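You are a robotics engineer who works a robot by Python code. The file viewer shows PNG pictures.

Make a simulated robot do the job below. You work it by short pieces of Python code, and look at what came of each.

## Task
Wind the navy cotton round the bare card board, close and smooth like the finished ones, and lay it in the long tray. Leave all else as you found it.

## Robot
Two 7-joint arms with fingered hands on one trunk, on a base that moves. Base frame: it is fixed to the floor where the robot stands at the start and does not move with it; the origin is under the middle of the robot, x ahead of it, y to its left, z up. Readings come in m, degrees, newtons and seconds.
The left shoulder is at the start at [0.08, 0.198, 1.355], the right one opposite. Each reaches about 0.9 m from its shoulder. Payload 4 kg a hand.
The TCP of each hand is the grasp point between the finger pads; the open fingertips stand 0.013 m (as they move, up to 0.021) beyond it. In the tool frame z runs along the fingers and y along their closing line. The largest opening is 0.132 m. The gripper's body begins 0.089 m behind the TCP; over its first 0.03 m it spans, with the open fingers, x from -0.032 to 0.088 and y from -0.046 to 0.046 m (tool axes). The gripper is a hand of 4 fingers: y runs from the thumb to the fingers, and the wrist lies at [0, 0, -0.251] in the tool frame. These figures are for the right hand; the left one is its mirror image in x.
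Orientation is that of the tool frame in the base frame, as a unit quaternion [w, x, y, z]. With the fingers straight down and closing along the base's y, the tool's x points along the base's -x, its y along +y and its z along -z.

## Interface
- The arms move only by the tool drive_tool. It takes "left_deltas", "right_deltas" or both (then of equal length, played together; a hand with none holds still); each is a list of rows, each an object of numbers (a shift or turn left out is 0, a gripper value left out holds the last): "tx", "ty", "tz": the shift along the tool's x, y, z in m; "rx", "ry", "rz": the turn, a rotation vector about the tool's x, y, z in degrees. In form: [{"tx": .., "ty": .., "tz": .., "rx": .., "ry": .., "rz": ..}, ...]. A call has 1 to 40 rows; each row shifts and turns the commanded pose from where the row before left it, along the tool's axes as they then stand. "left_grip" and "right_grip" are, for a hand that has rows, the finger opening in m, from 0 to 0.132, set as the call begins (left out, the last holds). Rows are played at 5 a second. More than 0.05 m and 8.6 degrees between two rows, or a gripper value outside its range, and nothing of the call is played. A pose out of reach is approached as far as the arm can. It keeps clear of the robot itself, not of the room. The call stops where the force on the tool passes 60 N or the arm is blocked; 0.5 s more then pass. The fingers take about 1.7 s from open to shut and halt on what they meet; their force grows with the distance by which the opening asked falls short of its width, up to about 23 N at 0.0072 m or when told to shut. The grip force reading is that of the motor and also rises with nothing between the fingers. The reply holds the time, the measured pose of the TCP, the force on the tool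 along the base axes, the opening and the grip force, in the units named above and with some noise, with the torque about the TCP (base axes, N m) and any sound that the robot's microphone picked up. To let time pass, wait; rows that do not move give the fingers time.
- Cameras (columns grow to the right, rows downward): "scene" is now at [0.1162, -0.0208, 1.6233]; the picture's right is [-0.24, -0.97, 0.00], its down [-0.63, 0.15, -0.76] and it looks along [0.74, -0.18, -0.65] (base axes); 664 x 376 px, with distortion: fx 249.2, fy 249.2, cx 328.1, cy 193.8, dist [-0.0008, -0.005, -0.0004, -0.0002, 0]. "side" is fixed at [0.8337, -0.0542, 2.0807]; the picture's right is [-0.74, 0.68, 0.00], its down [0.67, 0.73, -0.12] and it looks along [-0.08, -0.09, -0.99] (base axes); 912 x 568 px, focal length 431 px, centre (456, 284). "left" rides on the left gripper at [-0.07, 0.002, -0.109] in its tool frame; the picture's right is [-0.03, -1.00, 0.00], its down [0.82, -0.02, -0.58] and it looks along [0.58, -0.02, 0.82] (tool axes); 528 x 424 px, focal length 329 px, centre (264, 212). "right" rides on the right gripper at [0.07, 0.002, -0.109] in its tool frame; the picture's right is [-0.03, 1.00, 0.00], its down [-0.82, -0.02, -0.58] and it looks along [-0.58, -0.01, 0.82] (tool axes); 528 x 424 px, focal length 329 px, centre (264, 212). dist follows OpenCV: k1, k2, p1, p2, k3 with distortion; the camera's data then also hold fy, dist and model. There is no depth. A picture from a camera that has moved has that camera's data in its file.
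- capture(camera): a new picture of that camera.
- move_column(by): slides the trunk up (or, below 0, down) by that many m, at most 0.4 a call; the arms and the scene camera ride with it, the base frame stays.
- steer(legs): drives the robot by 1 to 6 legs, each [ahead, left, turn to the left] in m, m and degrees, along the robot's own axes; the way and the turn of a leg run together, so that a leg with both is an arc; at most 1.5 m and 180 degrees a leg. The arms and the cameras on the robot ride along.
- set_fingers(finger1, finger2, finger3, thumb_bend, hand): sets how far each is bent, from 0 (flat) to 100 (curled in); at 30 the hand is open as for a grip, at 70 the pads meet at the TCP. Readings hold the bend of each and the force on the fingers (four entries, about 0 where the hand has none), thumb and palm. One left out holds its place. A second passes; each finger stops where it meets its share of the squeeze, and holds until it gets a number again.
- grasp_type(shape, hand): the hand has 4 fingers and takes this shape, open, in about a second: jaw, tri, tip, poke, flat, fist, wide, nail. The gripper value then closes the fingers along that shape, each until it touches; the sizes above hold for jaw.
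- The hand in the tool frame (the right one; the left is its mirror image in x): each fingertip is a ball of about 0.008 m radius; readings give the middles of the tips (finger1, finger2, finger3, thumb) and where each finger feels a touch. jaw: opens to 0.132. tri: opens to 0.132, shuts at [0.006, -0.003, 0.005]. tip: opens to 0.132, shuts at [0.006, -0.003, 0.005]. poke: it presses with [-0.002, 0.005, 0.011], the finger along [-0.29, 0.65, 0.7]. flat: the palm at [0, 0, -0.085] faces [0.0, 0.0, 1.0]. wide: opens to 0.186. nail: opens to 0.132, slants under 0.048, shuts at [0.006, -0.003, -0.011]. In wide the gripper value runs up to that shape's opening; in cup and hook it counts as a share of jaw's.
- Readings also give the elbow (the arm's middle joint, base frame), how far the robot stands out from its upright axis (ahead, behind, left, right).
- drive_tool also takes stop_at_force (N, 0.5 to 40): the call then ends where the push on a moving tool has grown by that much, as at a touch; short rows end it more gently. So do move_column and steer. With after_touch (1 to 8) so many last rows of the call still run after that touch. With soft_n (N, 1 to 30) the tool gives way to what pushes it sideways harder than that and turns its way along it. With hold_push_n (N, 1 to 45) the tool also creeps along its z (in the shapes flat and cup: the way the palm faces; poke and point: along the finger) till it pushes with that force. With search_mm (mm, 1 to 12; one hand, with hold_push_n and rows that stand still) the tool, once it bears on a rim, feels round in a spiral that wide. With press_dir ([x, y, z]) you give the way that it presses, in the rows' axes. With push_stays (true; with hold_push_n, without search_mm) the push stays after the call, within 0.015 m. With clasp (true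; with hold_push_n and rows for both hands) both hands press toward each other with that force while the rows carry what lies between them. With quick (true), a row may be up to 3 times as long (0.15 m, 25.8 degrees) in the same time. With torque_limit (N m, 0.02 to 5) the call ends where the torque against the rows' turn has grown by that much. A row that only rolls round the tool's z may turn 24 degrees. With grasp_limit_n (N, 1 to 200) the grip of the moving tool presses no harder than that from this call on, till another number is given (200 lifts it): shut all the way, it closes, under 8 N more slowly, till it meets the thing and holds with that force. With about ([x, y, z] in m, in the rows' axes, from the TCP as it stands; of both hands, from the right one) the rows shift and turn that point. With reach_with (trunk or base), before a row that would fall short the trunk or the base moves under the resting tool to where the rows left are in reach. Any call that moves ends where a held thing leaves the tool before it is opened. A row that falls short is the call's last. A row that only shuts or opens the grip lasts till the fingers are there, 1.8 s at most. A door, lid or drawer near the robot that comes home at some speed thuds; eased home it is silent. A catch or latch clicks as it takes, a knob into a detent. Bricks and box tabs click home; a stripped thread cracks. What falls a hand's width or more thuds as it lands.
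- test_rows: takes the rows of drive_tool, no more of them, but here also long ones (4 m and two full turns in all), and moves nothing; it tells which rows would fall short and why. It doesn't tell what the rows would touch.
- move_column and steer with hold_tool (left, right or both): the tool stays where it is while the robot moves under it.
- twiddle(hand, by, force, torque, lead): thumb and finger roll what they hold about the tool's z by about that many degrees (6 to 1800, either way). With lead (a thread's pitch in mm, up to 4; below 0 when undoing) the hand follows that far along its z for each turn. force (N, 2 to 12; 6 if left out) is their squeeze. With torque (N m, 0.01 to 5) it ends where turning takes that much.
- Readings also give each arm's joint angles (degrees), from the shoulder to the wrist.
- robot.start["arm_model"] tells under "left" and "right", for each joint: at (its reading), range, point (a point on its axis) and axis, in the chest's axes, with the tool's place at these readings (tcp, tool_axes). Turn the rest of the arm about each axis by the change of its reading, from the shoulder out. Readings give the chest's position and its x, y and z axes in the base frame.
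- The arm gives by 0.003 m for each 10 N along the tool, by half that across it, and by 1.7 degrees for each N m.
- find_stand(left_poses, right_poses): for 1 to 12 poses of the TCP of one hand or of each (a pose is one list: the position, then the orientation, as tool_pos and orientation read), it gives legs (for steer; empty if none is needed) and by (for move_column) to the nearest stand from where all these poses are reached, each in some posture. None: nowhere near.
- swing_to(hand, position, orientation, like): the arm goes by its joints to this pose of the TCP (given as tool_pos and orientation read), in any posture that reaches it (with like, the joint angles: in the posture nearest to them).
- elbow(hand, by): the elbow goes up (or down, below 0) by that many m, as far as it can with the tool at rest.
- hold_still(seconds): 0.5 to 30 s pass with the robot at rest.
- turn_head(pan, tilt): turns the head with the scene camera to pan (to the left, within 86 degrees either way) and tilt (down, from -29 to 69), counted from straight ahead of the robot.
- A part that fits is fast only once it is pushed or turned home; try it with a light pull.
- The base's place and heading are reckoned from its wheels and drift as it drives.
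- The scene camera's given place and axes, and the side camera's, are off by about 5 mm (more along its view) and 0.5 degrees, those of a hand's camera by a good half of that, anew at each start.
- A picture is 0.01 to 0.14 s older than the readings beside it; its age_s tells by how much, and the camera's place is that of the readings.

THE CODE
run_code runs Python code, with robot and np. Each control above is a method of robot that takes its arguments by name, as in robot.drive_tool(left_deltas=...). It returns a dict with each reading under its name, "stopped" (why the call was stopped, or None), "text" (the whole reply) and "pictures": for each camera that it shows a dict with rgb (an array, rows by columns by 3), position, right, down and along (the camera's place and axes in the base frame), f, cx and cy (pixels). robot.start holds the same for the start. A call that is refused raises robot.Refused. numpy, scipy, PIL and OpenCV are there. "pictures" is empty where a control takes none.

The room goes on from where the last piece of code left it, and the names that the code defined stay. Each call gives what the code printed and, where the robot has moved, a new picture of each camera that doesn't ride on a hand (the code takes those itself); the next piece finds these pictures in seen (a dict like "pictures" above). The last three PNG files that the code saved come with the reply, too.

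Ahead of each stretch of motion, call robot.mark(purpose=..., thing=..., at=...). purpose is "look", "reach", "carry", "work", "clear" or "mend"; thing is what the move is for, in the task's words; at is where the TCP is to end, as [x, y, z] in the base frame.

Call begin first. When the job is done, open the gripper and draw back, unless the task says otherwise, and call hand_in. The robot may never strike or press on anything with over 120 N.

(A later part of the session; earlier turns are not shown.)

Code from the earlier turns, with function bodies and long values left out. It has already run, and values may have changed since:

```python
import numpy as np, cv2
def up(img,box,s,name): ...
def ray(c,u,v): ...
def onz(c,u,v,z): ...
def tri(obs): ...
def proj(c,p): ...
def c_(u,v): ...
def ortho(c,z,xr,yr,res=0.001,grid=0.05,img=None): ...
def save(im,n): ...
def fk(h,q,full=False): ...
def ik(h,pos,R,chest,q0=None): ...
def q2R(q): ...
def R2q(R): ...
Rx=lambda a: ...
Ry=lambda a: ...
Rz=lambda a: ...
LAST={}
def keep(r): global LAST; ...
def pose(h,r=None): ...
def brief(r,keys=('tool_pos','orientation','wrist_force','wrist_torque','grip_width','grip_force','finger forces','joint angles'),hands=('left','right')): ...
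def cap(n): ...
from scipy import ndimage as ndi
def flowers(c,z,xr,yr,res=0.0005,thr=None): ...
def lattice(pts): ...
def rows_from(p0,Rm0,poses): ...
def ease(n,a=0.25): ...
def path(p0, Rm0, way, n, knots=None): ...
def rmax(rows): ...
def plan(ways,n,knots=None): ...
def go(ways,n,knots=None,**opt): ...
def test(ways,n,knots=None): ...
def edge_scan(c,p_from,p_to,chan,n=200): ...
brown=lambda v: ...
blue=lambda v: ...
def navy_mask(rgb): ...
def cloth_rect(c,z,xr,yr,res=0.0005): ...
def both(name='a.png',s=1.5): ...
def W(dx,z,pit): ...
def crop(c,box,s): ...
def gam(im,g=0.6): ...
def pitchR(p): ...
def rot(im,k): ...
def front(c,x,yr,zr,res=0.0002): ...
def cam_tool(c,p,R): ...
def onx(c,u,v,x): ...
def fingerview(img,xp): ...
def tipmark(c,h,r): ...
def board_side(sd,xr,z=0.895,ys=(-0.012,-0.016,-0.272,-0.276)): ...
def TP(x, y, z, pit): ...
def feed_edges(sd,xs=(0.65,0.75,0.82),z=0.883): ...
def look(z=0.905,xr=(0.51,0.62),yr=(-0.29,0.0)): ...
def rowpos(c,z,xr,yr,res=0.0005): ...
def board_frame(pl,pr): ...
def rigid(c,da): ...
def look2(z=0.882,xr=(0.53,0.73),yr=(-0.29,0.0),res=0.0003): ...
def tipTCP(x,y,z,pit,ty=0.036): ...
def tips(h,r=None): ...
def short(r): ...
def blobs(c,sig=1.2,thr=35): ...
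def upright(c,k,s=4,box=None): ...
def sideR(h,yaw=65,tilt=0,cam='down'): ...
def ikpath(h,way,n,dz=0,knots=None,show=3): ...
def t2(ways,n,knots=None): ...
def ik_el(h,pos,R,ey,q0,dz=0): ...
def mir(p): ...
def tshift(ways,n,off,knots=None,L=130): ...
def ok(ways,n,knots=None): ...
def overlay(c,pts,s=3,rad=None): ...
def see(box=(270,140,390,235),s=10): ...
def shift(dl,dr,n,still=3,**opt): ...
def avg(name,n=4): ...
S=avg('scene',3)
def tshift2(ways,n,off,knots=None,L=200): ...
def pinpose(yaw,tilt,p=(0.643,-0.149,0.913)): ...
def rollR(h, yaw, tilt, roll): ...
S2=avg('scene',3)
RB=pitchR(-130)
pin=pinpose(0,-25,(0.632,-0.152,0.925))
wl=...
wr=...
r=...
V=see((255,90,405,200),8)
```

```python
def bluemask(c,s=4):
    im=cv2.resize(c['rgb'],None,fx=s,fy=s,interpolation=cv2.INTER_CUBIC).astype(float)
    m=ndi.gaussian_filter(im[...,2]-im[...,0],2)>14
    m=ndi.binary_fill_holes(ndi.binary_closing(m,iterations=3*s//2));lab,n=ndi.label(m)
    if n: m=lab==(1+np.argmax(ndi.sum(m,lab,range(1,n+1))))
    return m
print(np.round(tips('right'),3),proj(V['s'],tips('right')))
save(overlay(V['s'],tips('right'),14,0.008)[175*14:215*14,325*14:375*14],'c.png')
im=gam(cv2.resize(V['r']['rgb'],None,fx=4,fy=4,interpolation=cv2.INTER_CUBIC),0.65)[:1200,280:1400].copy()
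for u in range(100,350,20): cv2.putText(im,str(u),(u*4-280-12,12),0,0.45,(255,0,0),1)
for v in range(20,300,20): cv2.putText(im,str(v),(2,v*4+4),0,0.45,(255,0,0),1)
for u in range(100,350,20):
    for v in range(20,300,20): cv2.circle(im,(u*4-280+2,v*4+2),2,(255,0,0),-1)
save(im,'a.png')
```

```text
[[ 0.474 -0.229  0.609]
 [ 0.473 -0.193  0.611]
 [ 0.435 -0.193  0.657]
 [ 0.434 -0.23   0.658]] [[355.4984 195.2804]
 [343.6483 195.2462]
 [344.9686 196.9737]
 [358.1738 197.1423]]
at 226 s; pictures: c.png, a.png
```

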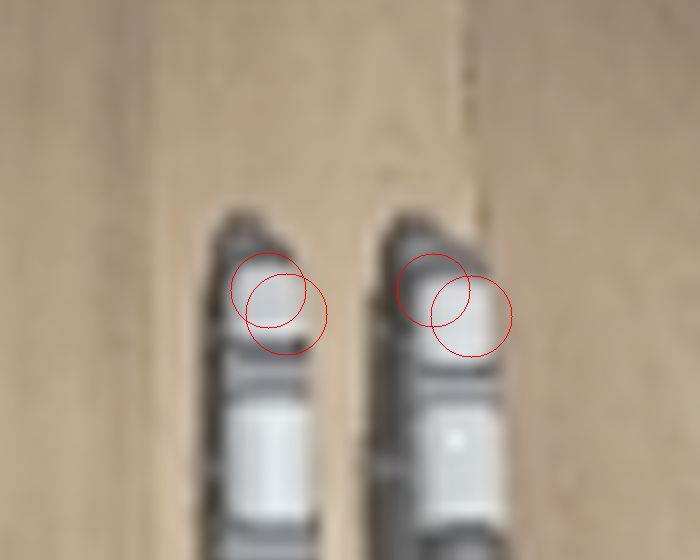

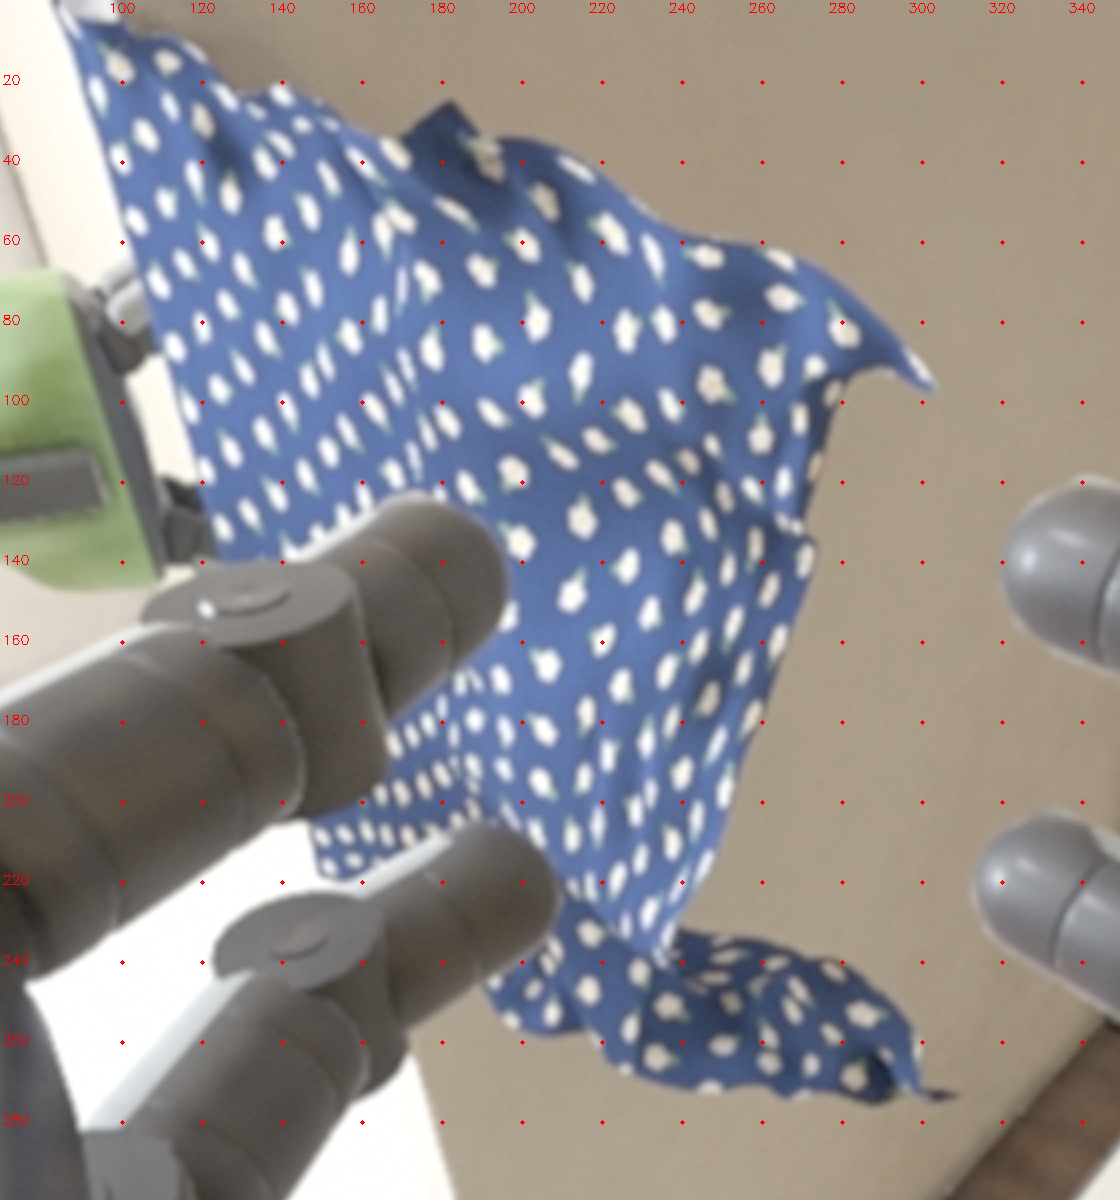

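```python
def contour(c,s=4):
    m=bluemask(c,s).astype(np.uint8);cs,_=cv2.findContours(m,cv2.RETR_EXTERNAL,cv2.CHAIN_APPROX_NONE)
    k=max(cs,key=len)[:,0,:].astype(float);return (k+0.5)/s-0.5
def match(cA,uv,cB,KB,off=(0,0),xr=(0.46,0.57)):
    o,d=ray(cA,*uv);ts=np.arange(0.05,0.45,0.0005);P=o+ts[:,None]*d;P=P[(P[:,0]>xr[0])&(P[:,0]<xr[1])]
    q=proj(cB,P)-np.array(off);D=np.min(np.linalg.norm(q[:,None]-KB[None],axis=2),axis=1)
    out=[(np.round(P[i],3).tolist(),round(D[i],1)) for i in range(1,len(P)-1) if D[i]<=D[max(0,i-15):i+16].min() and D[i]<2.0]
    return out
K2=contour(S2);K2b=K2[K2[:,1]>183]
for uv in [(303,97),(281,96),(274,118),(271,133),(273,138),(266,160),(259,180),(252,200),(245,220),(236,240),(241,232),(260,235),(280,240),(297,255),(300,272),(308,274)]:
    print(uv,match(V['r'],uv,S2,K2b,(1.7,2.8)))
```

```text
(303, 97) [([0.521, -0.228, 0.66], np.float64(0.6)), ([0.537, -0.223, 0.671], np.float64(0.1))]
(281, 96) [([0.515, -0.229, 0.67], np.float64(0.2)), ([0.527, -0.224, 0.68], np.float64(0.0))]
(274, 118) [([0.53, -0.208, 0.688], np.float64(0.0))]
(271, 133) [([0.535, -0.195, 0.695], np.float64(0.0))]
(273, 138) [([0.54, -0.189, 0.698], np.float64(0.1))]
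(266, 160) [([0.534, -0.174, 0.699], np.float64(0.0))]
(259, 180) [([0.526, -0.161, 0.7], np.float64(0.0))]
(252, 200) [([0.516, -0.149, 0.699], np.float64(0.1))]
(245, 220) [([0.507, -0.136, 0.699], np.float64(0.1))]
(236, 240) [([0.498, -0.121, 0.702], np.float64(0.0)), ([0.508, -0.109, 0.712], np.float64(0.4))]
(241, 232) [([0.502, -0.127, 0.699], np.float64(0.1))]
(260, 235) [([0.51, -0.126, 0.687], np.float64(0.2))]
(280, 240) [([0.518, -0.122, 0.674], np.float64(0.1)), ([0.53, -0.109, 0.684], np.float64(1.1))]
(297, 255) [([0.527, -0.106, 0.665], np.float64(1.0)), ([0.539, -0.092, 0.673], np.float64(0.1))]
(300, 272) [([0.534, -0.08, 0.666], np.float64(0.1)), ([0.556, -0.053, 0.681], np.float64(0.1))]
(308, 274) [([0.543, -0.072, 0.664], np.float64(0.1)), ([0.56, -0.051, 0.674], np.float64(0.1))]
at 226 s; pictures: none, as the robot has not moved
```

```python
def botR(pit,yaw): return Rz(yaw)@pitchR(pit)
RB=botR(-138,30);PB=np.array([0.521,-0.155,0.709])-RB[:,2]*0.005
wr=[(PB-RB[:,2]*0.045+[0,0,-0.012],RB),(PB-RB[:,2]*0.012,RB)]
print(ok({'right':wr+[(PB,RB),(PB+[-0.01,0.005,-0.09],botR(-138,5))]},24))
print(np.round(tips('left'),4))
pl,Rl=pose('left')
wl=[(pl+[-0.001,0.001,-0.012],Rl)]
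if ok({'right':wr,'left':wl},12):
    robot.mark(purpose='mend',thing='navy cotton',at=[float(a) for a in PB])
    r=go({'right':wr,'left':wl},12,left_grip=0.09,right_grip=0.055); short(r)
    print(np.round(tips('left'),4))
    V=see((255,90,405,200),8)
    pts=np.array([PB+RB@[0.018,0,0.005],PB+RB@[-0.018,0,0.005]])
    save(overlay(V['r'],pts)[:1100,200:1400],'a.png')
```

```text
['right hand would fall short: row 23, 24 (row 23: the arm is stretched; short by 0.011 m and 1.0 degrees; the last pose is in reach with the trunk moved by -0.1 m; with reach_with the robot looks for a place from which the rows are in reach)']
False
[[ 0.6479 -0.1223  0.9581]
 [ 0.633  -0.1232  0.9253]
 [ 0.633  -0.1849  0.9257]
 [ 0.6484 -0.1844  0.9592]]
t 228.4 stop None []
   left [0.6347, -0.1521, 0.9314] F [0.4, -0.3, -0.2] w 0.0878 ff [0.1, 0.1, 0.0, 0.0, 0.1, 0.1]
   right [0.5104, -0.1594, 0.6968] F [-0.6, 0.5, -0.1] w 0.0556 ff [0.1, 0.1, 0.0, 0.1, 0.1, 0.0]
[[ 0.6481 -0.0993  0.9452]
 [ 0.6321 -0.0993  0.9121]
 [ 0.6314 -0.2056  0.9127]
 [ 0.6474 -0.2051  0.9461]]
at 228 s; pictures: scene, side, b.png, c.png, a.png
```

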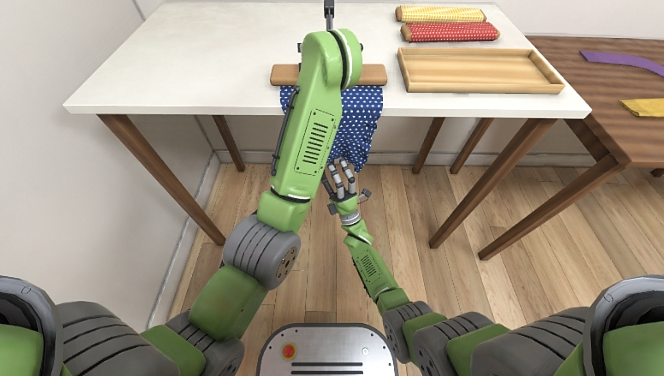

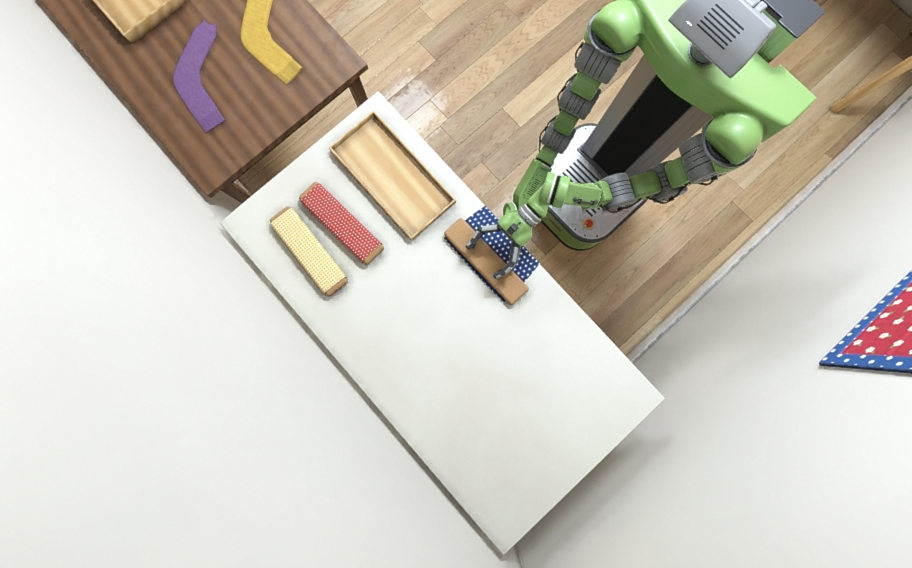

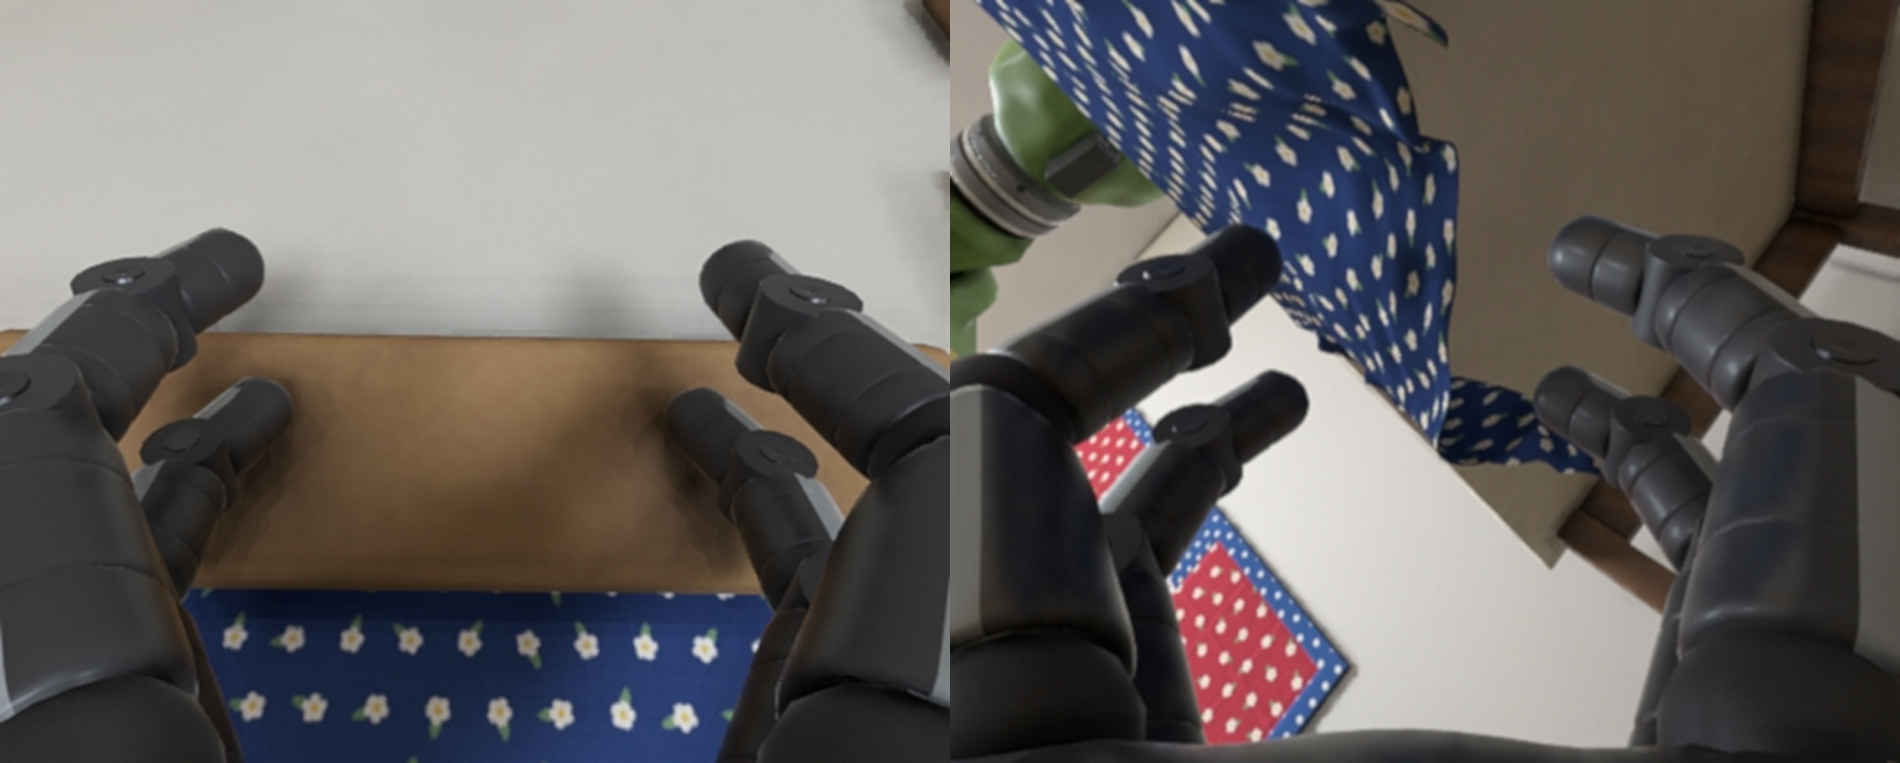

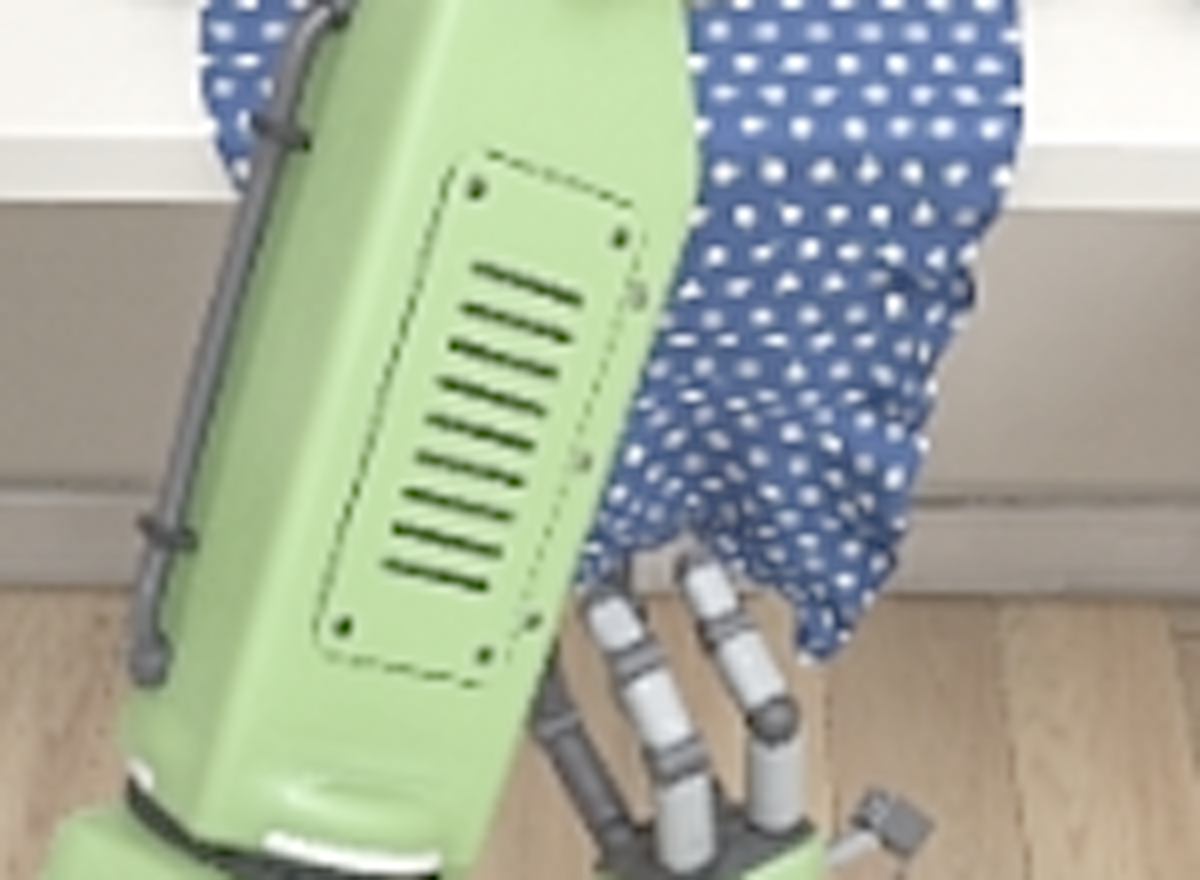

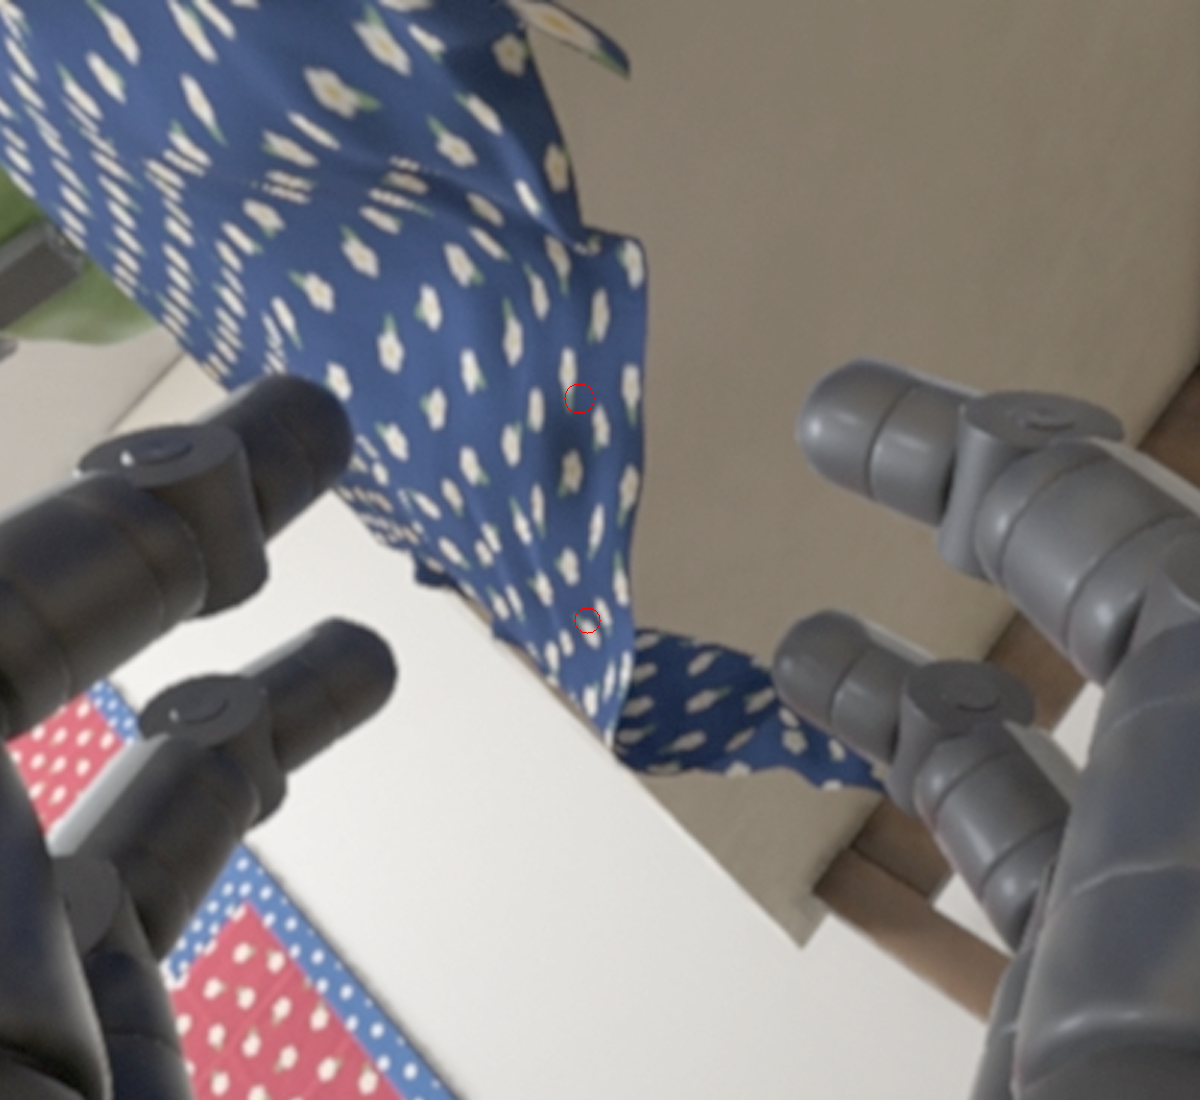

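```python
robot.mark(purpose='mend',thing='card board',at=[0.635,-0.152,0.93])
pd=pose('left')[1].T@np.array([0,0,-1.0])
r=keep(robot.drive_tool(left_deltas=[{}]*5,hold_push_n=10,press_dir=[float(a) for a in pd],push_stays=True)); short(r)
robot.mark(purpose='mend',thing='navy cotton',at=[0.49,-0.155,0.65])
r=go({'right':[(PB-RB[:,2]*0.001,RB)]},3); short(r)
r=keep(robot.drive_tool(right_deltas=[{}]*2,right_grip=0.0,grasp_limit_n=12)); short(r)
Ra=botR(-135,8);wa=[(np.array([0.487,-0.154,0.655])-Ra[:,2]*0.005,Ra)]
Vp=both('a.png',1.8)
if ok({'right':wa},12):
    kw=plan({'right':wa},12);kw['right_deltas']+=[{}]*3
    r=keep(robot.drive_tool(**kw,stop_at_force=6)); short(r)
V=see((255,90,405,200),8)
```

```text
t 229.9 stop None []
   left [0.6322, -0.1519, 0.9295] F [-1.0, 0.0, 10.7] w 0.09 ff [0.0, 5.1, 5.9, 0.1, 0.0, 0.0]
   right [0.509, -0.1595, 0.697] F [0.6, -0.3, 0.6] w 0.0556 ff [0.1, 0.1, 0.1, 0.1, 0.0, 0.0]
t 231.7 stop None []
   left [0.6327, -0.1518, 0.9291] F [0.6, 0.1, 9.4] w 0.0901 ff [0.0, 4.5, 4.3, 0.0, 0.0, 0.1]
   right [0.5196, -0.1575, 0.7024] F [-0.5, -0.9, -0.4] w 0.0556 ff [0.0, 0.1, 0.0, 0.1, 0.0, 0.0]
t 234.5 stop None []
   left [0.6336, -0.1522, 0.9271] F [0.4, -1.0, 10.2] w 0.0908 ff [0.0, 4.5, 4.8, 0.0, 0.1, 0.0]
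   right [0.5196, -0.1575, 0.7024] F [0.4, 0.1, -0.5] w 0.0001 ff [0.0, 0.1, 0.1, 0.0, 0.0, 0.1]
t 239.7 stop None []
   left [0.6314, -0.152, 0.9279] F [-4.5, -0.3, 9.9] w 0.0903 ff [0.0, 4.0, 6.1, 0.1, 0.1, 0.0]
   right [0.4835, -0.1541, 0.6516] F [-0.7, 1.1, 1.2] w 0.0001 ff [0.0, 0.1, 0.1, 0.0, 0.0, 0.0]
at 241 s; pictures: scene, side, a.png, b.png, c.png
```

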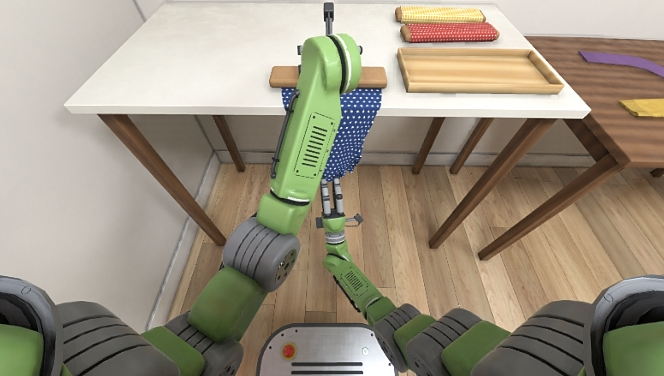

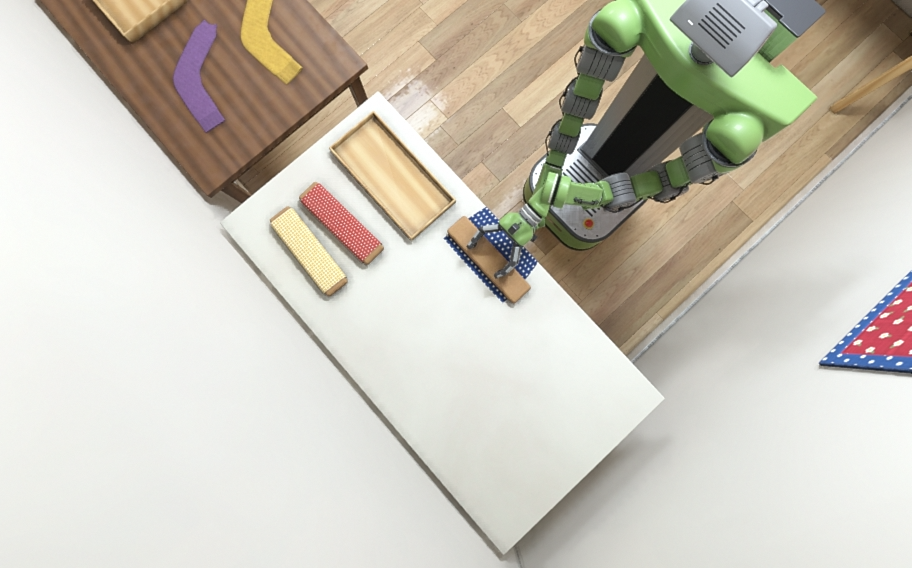

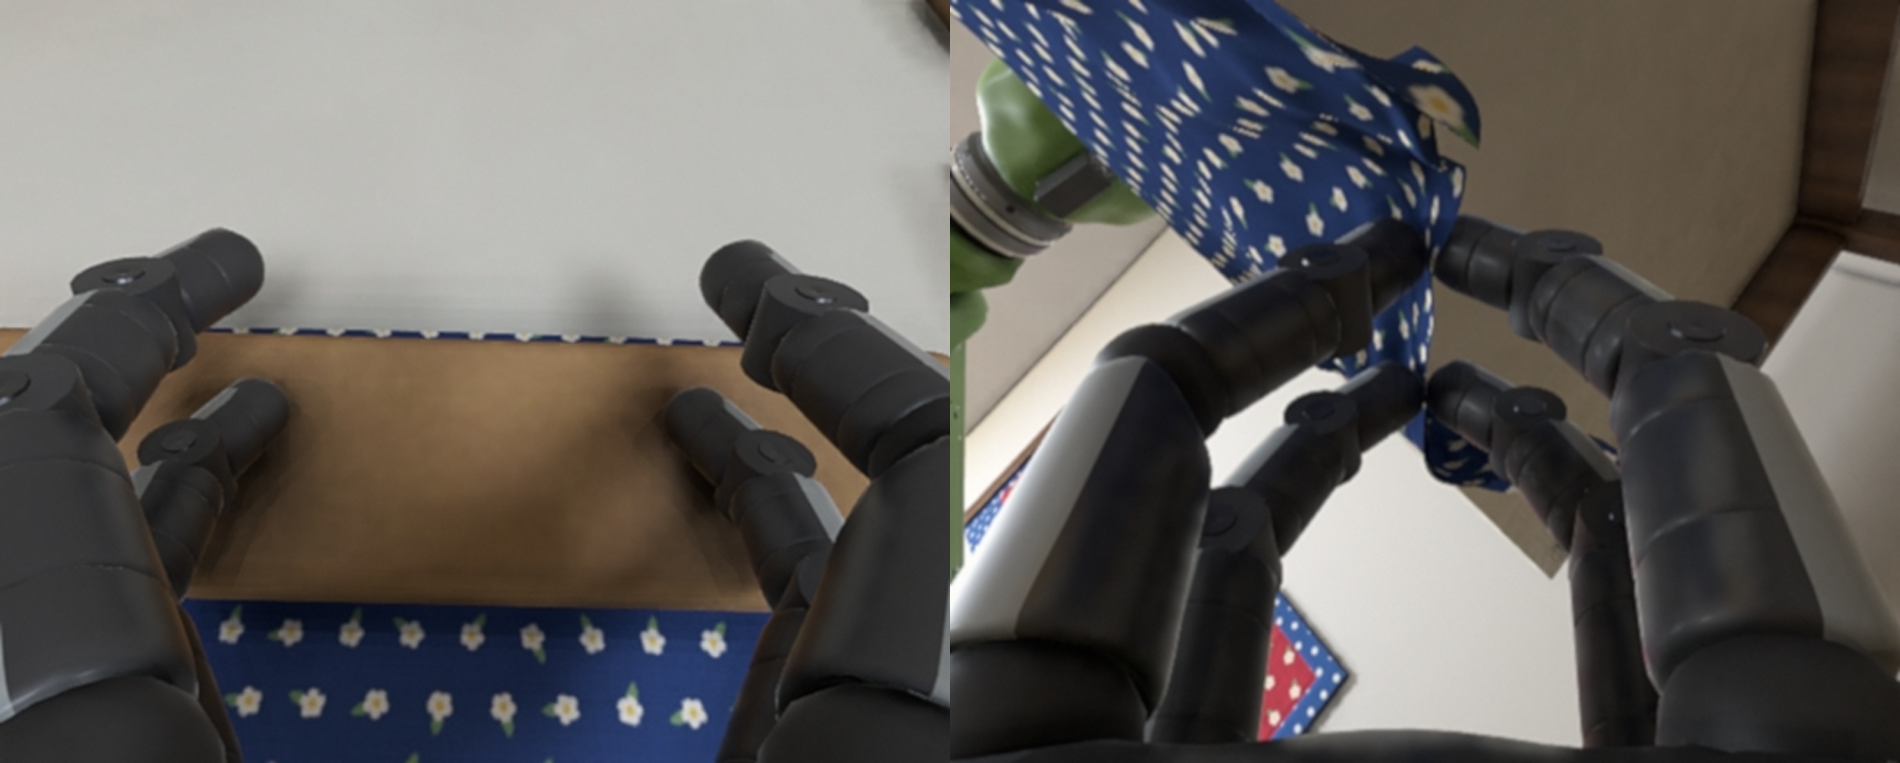

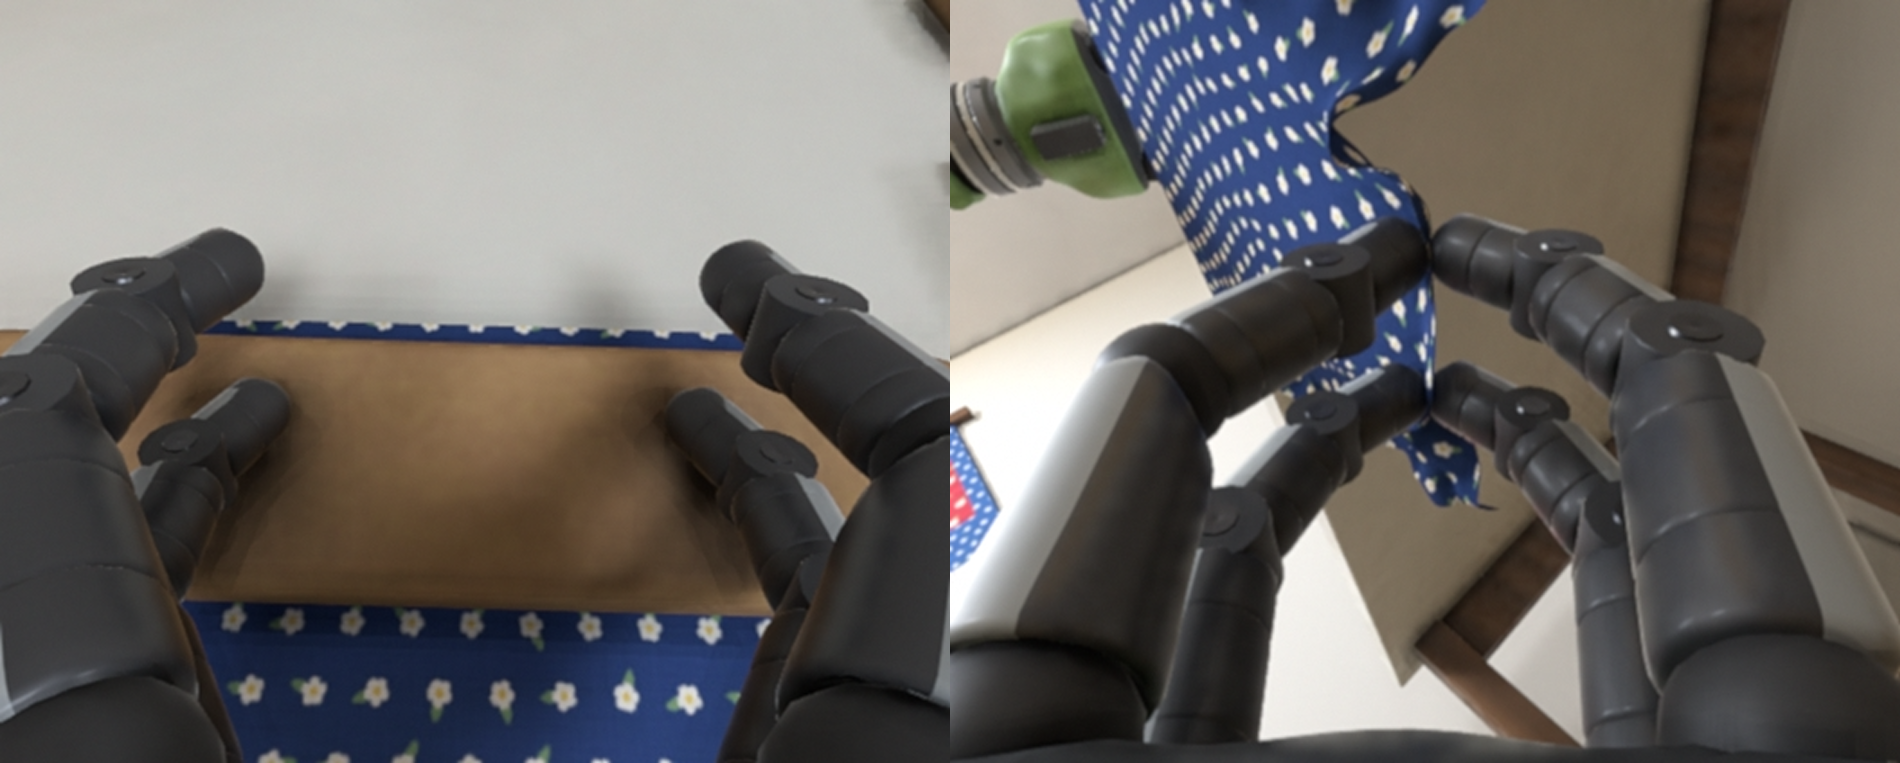

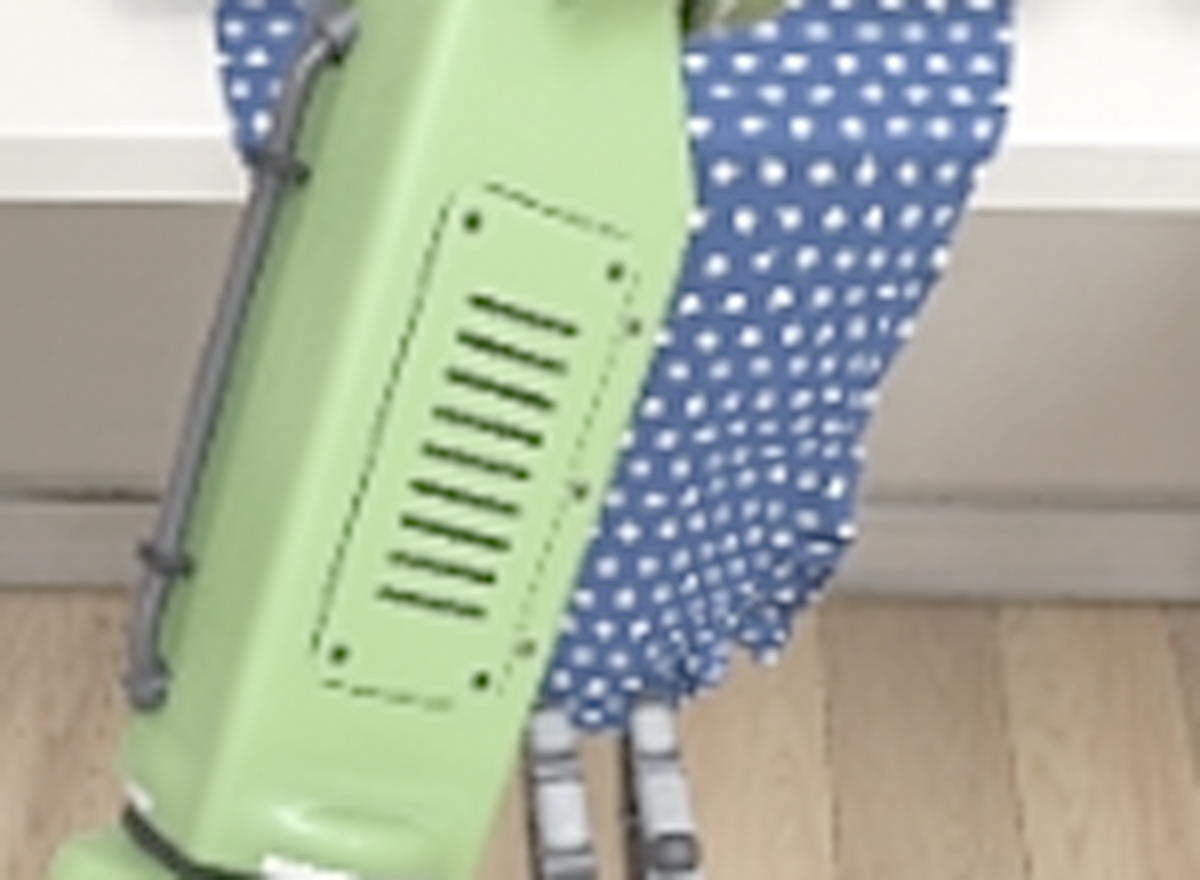

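```python
r=keep(robot.drive_tool(left_deltas=[{}]*3,hold_push_n=5,press_dir=[float(a) for a in pd],push_stays=True)); short(r)
robot.mark(purpose='mend',thing='navy cotton',at=[0.468,-0.154,0.632])
r=shift(None,[-0.015,0,-0.02],6,stop_at_force=5); short(r)
V=see((255,90,405,200),8)
print(board_side(V['d'],0.59))
```

```text
t 246.0 stop None []
   left [0.6321, -0.1525, 0.9292] F [-1.7, 0.6, 5.8] w 0.0903 ff [0.0, 2.7, 2.8, 0.1, 0.0, 0.0]
   right [0.4839, -0.1541, 0.6513] F [-0.2, -0.5, 0.1] w 0.0001 ff [0.0, 0.1, 0.1, 0.0, 0.1, 0.0]
t 248.4 stop None []
   left [0.6323, -0.1527, 0.9291] F [-2.3, -0.5, 5.6] w 0.0904 ff [0.0, 2.4, 2.7, 0.1, 0.0, 0.0]
   right [0.4686, -0.1537, 0.6311] F [0.2, -0.8, 1.6] w 0.0001 ff [0.1, 0.1, 0.0, 0.0, 0.0, 0.0]
[(-0.012, 0.5917, 0.6514), (-0.016, 0.5901, 0.6529), (-0.272, 0.5948, 0.6541), (-0.276, 0.5919, 0.6568)]
at 250 s; pictures: scene, side, b.png, c.png
```

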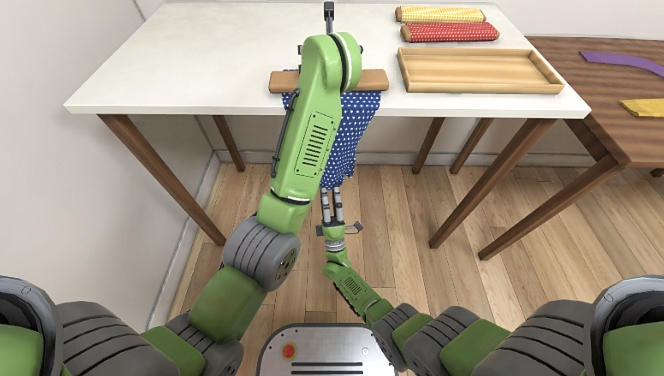

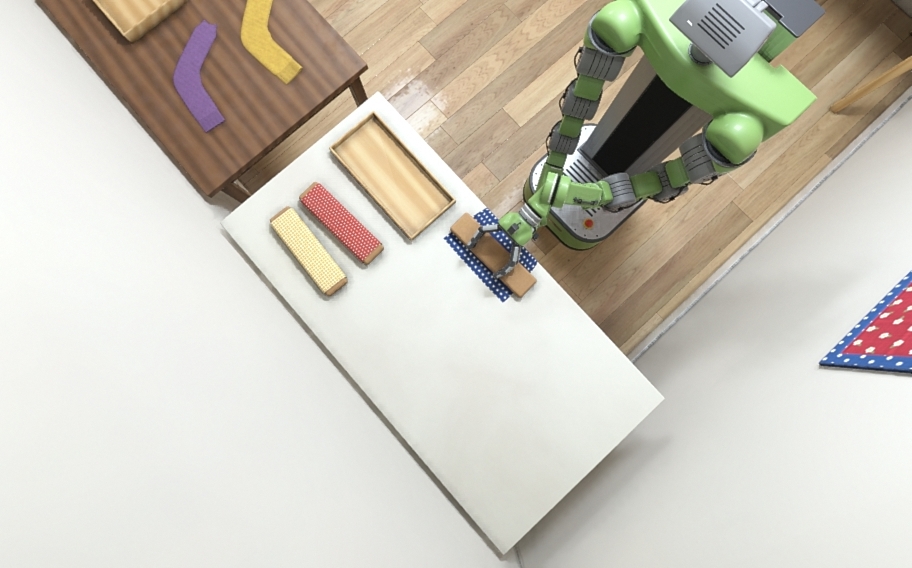

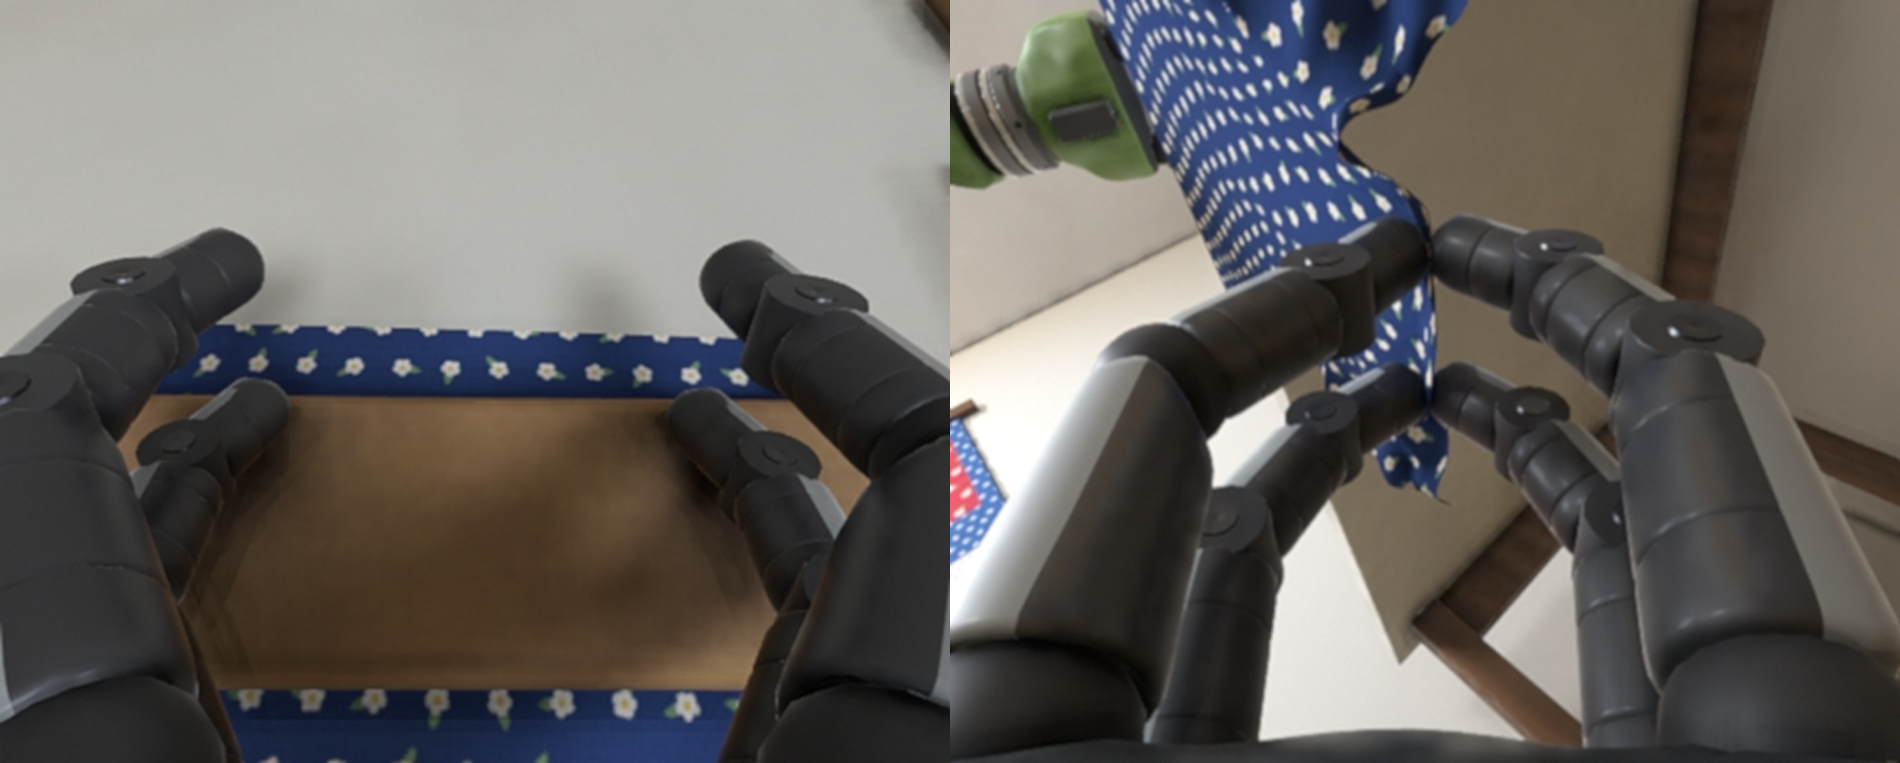

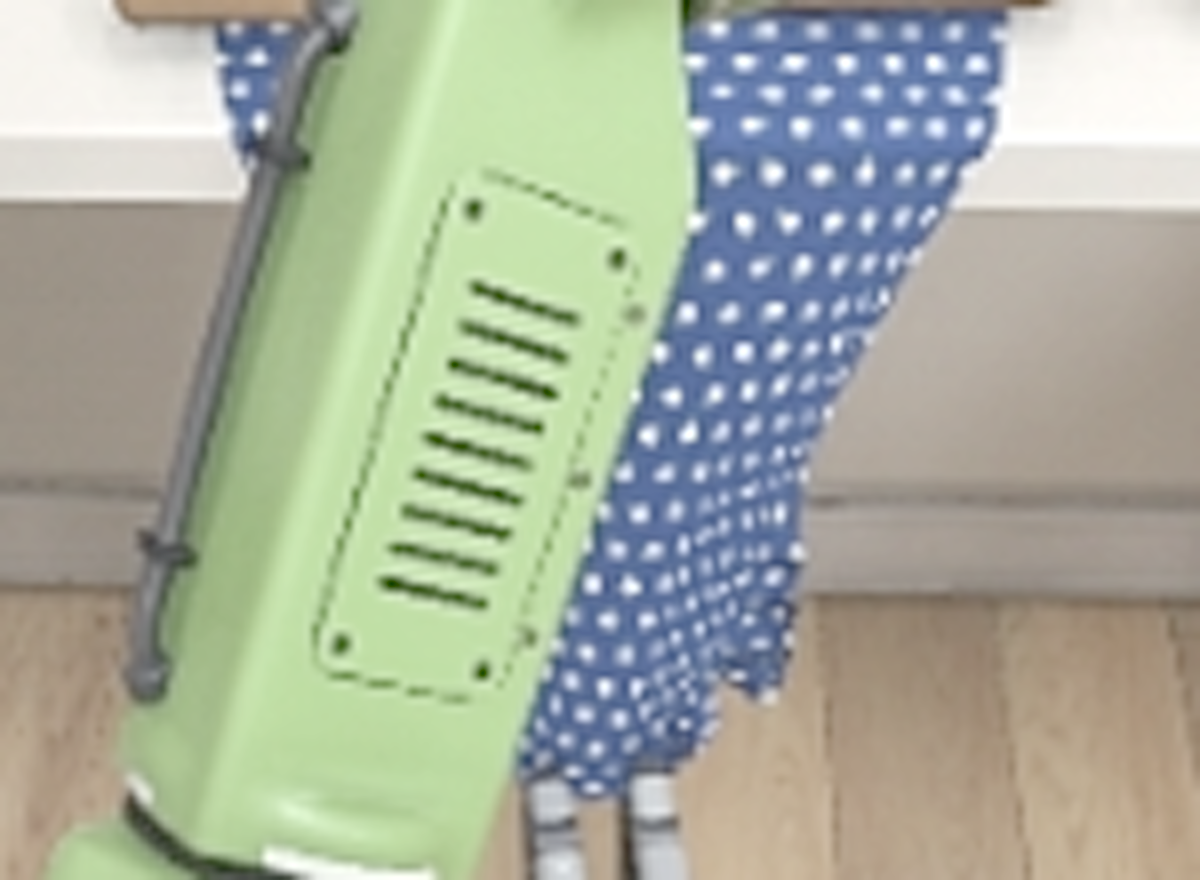

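```python
robot.mark(purpose='clear',thing='card board',at=[0.63,-0.152,0.94])
r=shift([0,0,0.011],None,2,still=0); short(r)
r=keep(robot.hold_still(seconds=1.5)); short(r)
V=see((255,90,405,200),8)
save(gam(ortho(V['d'],0.885,(0.48,0.78),(-0.36,0.04),res=0.0004,grid=0.02)),'a.png')
```

```text
t 250.8 stop None []
   left [0.6329, -0.1533, 0.9375] F [0.6, -0.6, 0.2] w 0.0903 ff [0.1, 0.0, 0.1, 0.0, 0.0, 0.1]
   right [0.4687, -0.1538, 0.6313] F [-0.2, -0.8, 0.9] w 0.0001 ff [0.0, 0.1, 0.0, 0.0, 0.0, 0.0]
t 252.4 stop None []
   left [0.633, -0.1534, 0.9374] F [-0.9, 0.2, 0.0] w 0.0904 ff [0.1, 0.0, 0.0, 0.0, 0.1, 0.0]
   right [0.4688, -0.1537, 0.6311] F [1.0, -0.5, 1.2] w 0.0001 ff [0.0, 0.0, 0.0, 0.1, 0.0, 0.1]
at 254 s; pictures: scene, side, b.png, c.png, a.png
```

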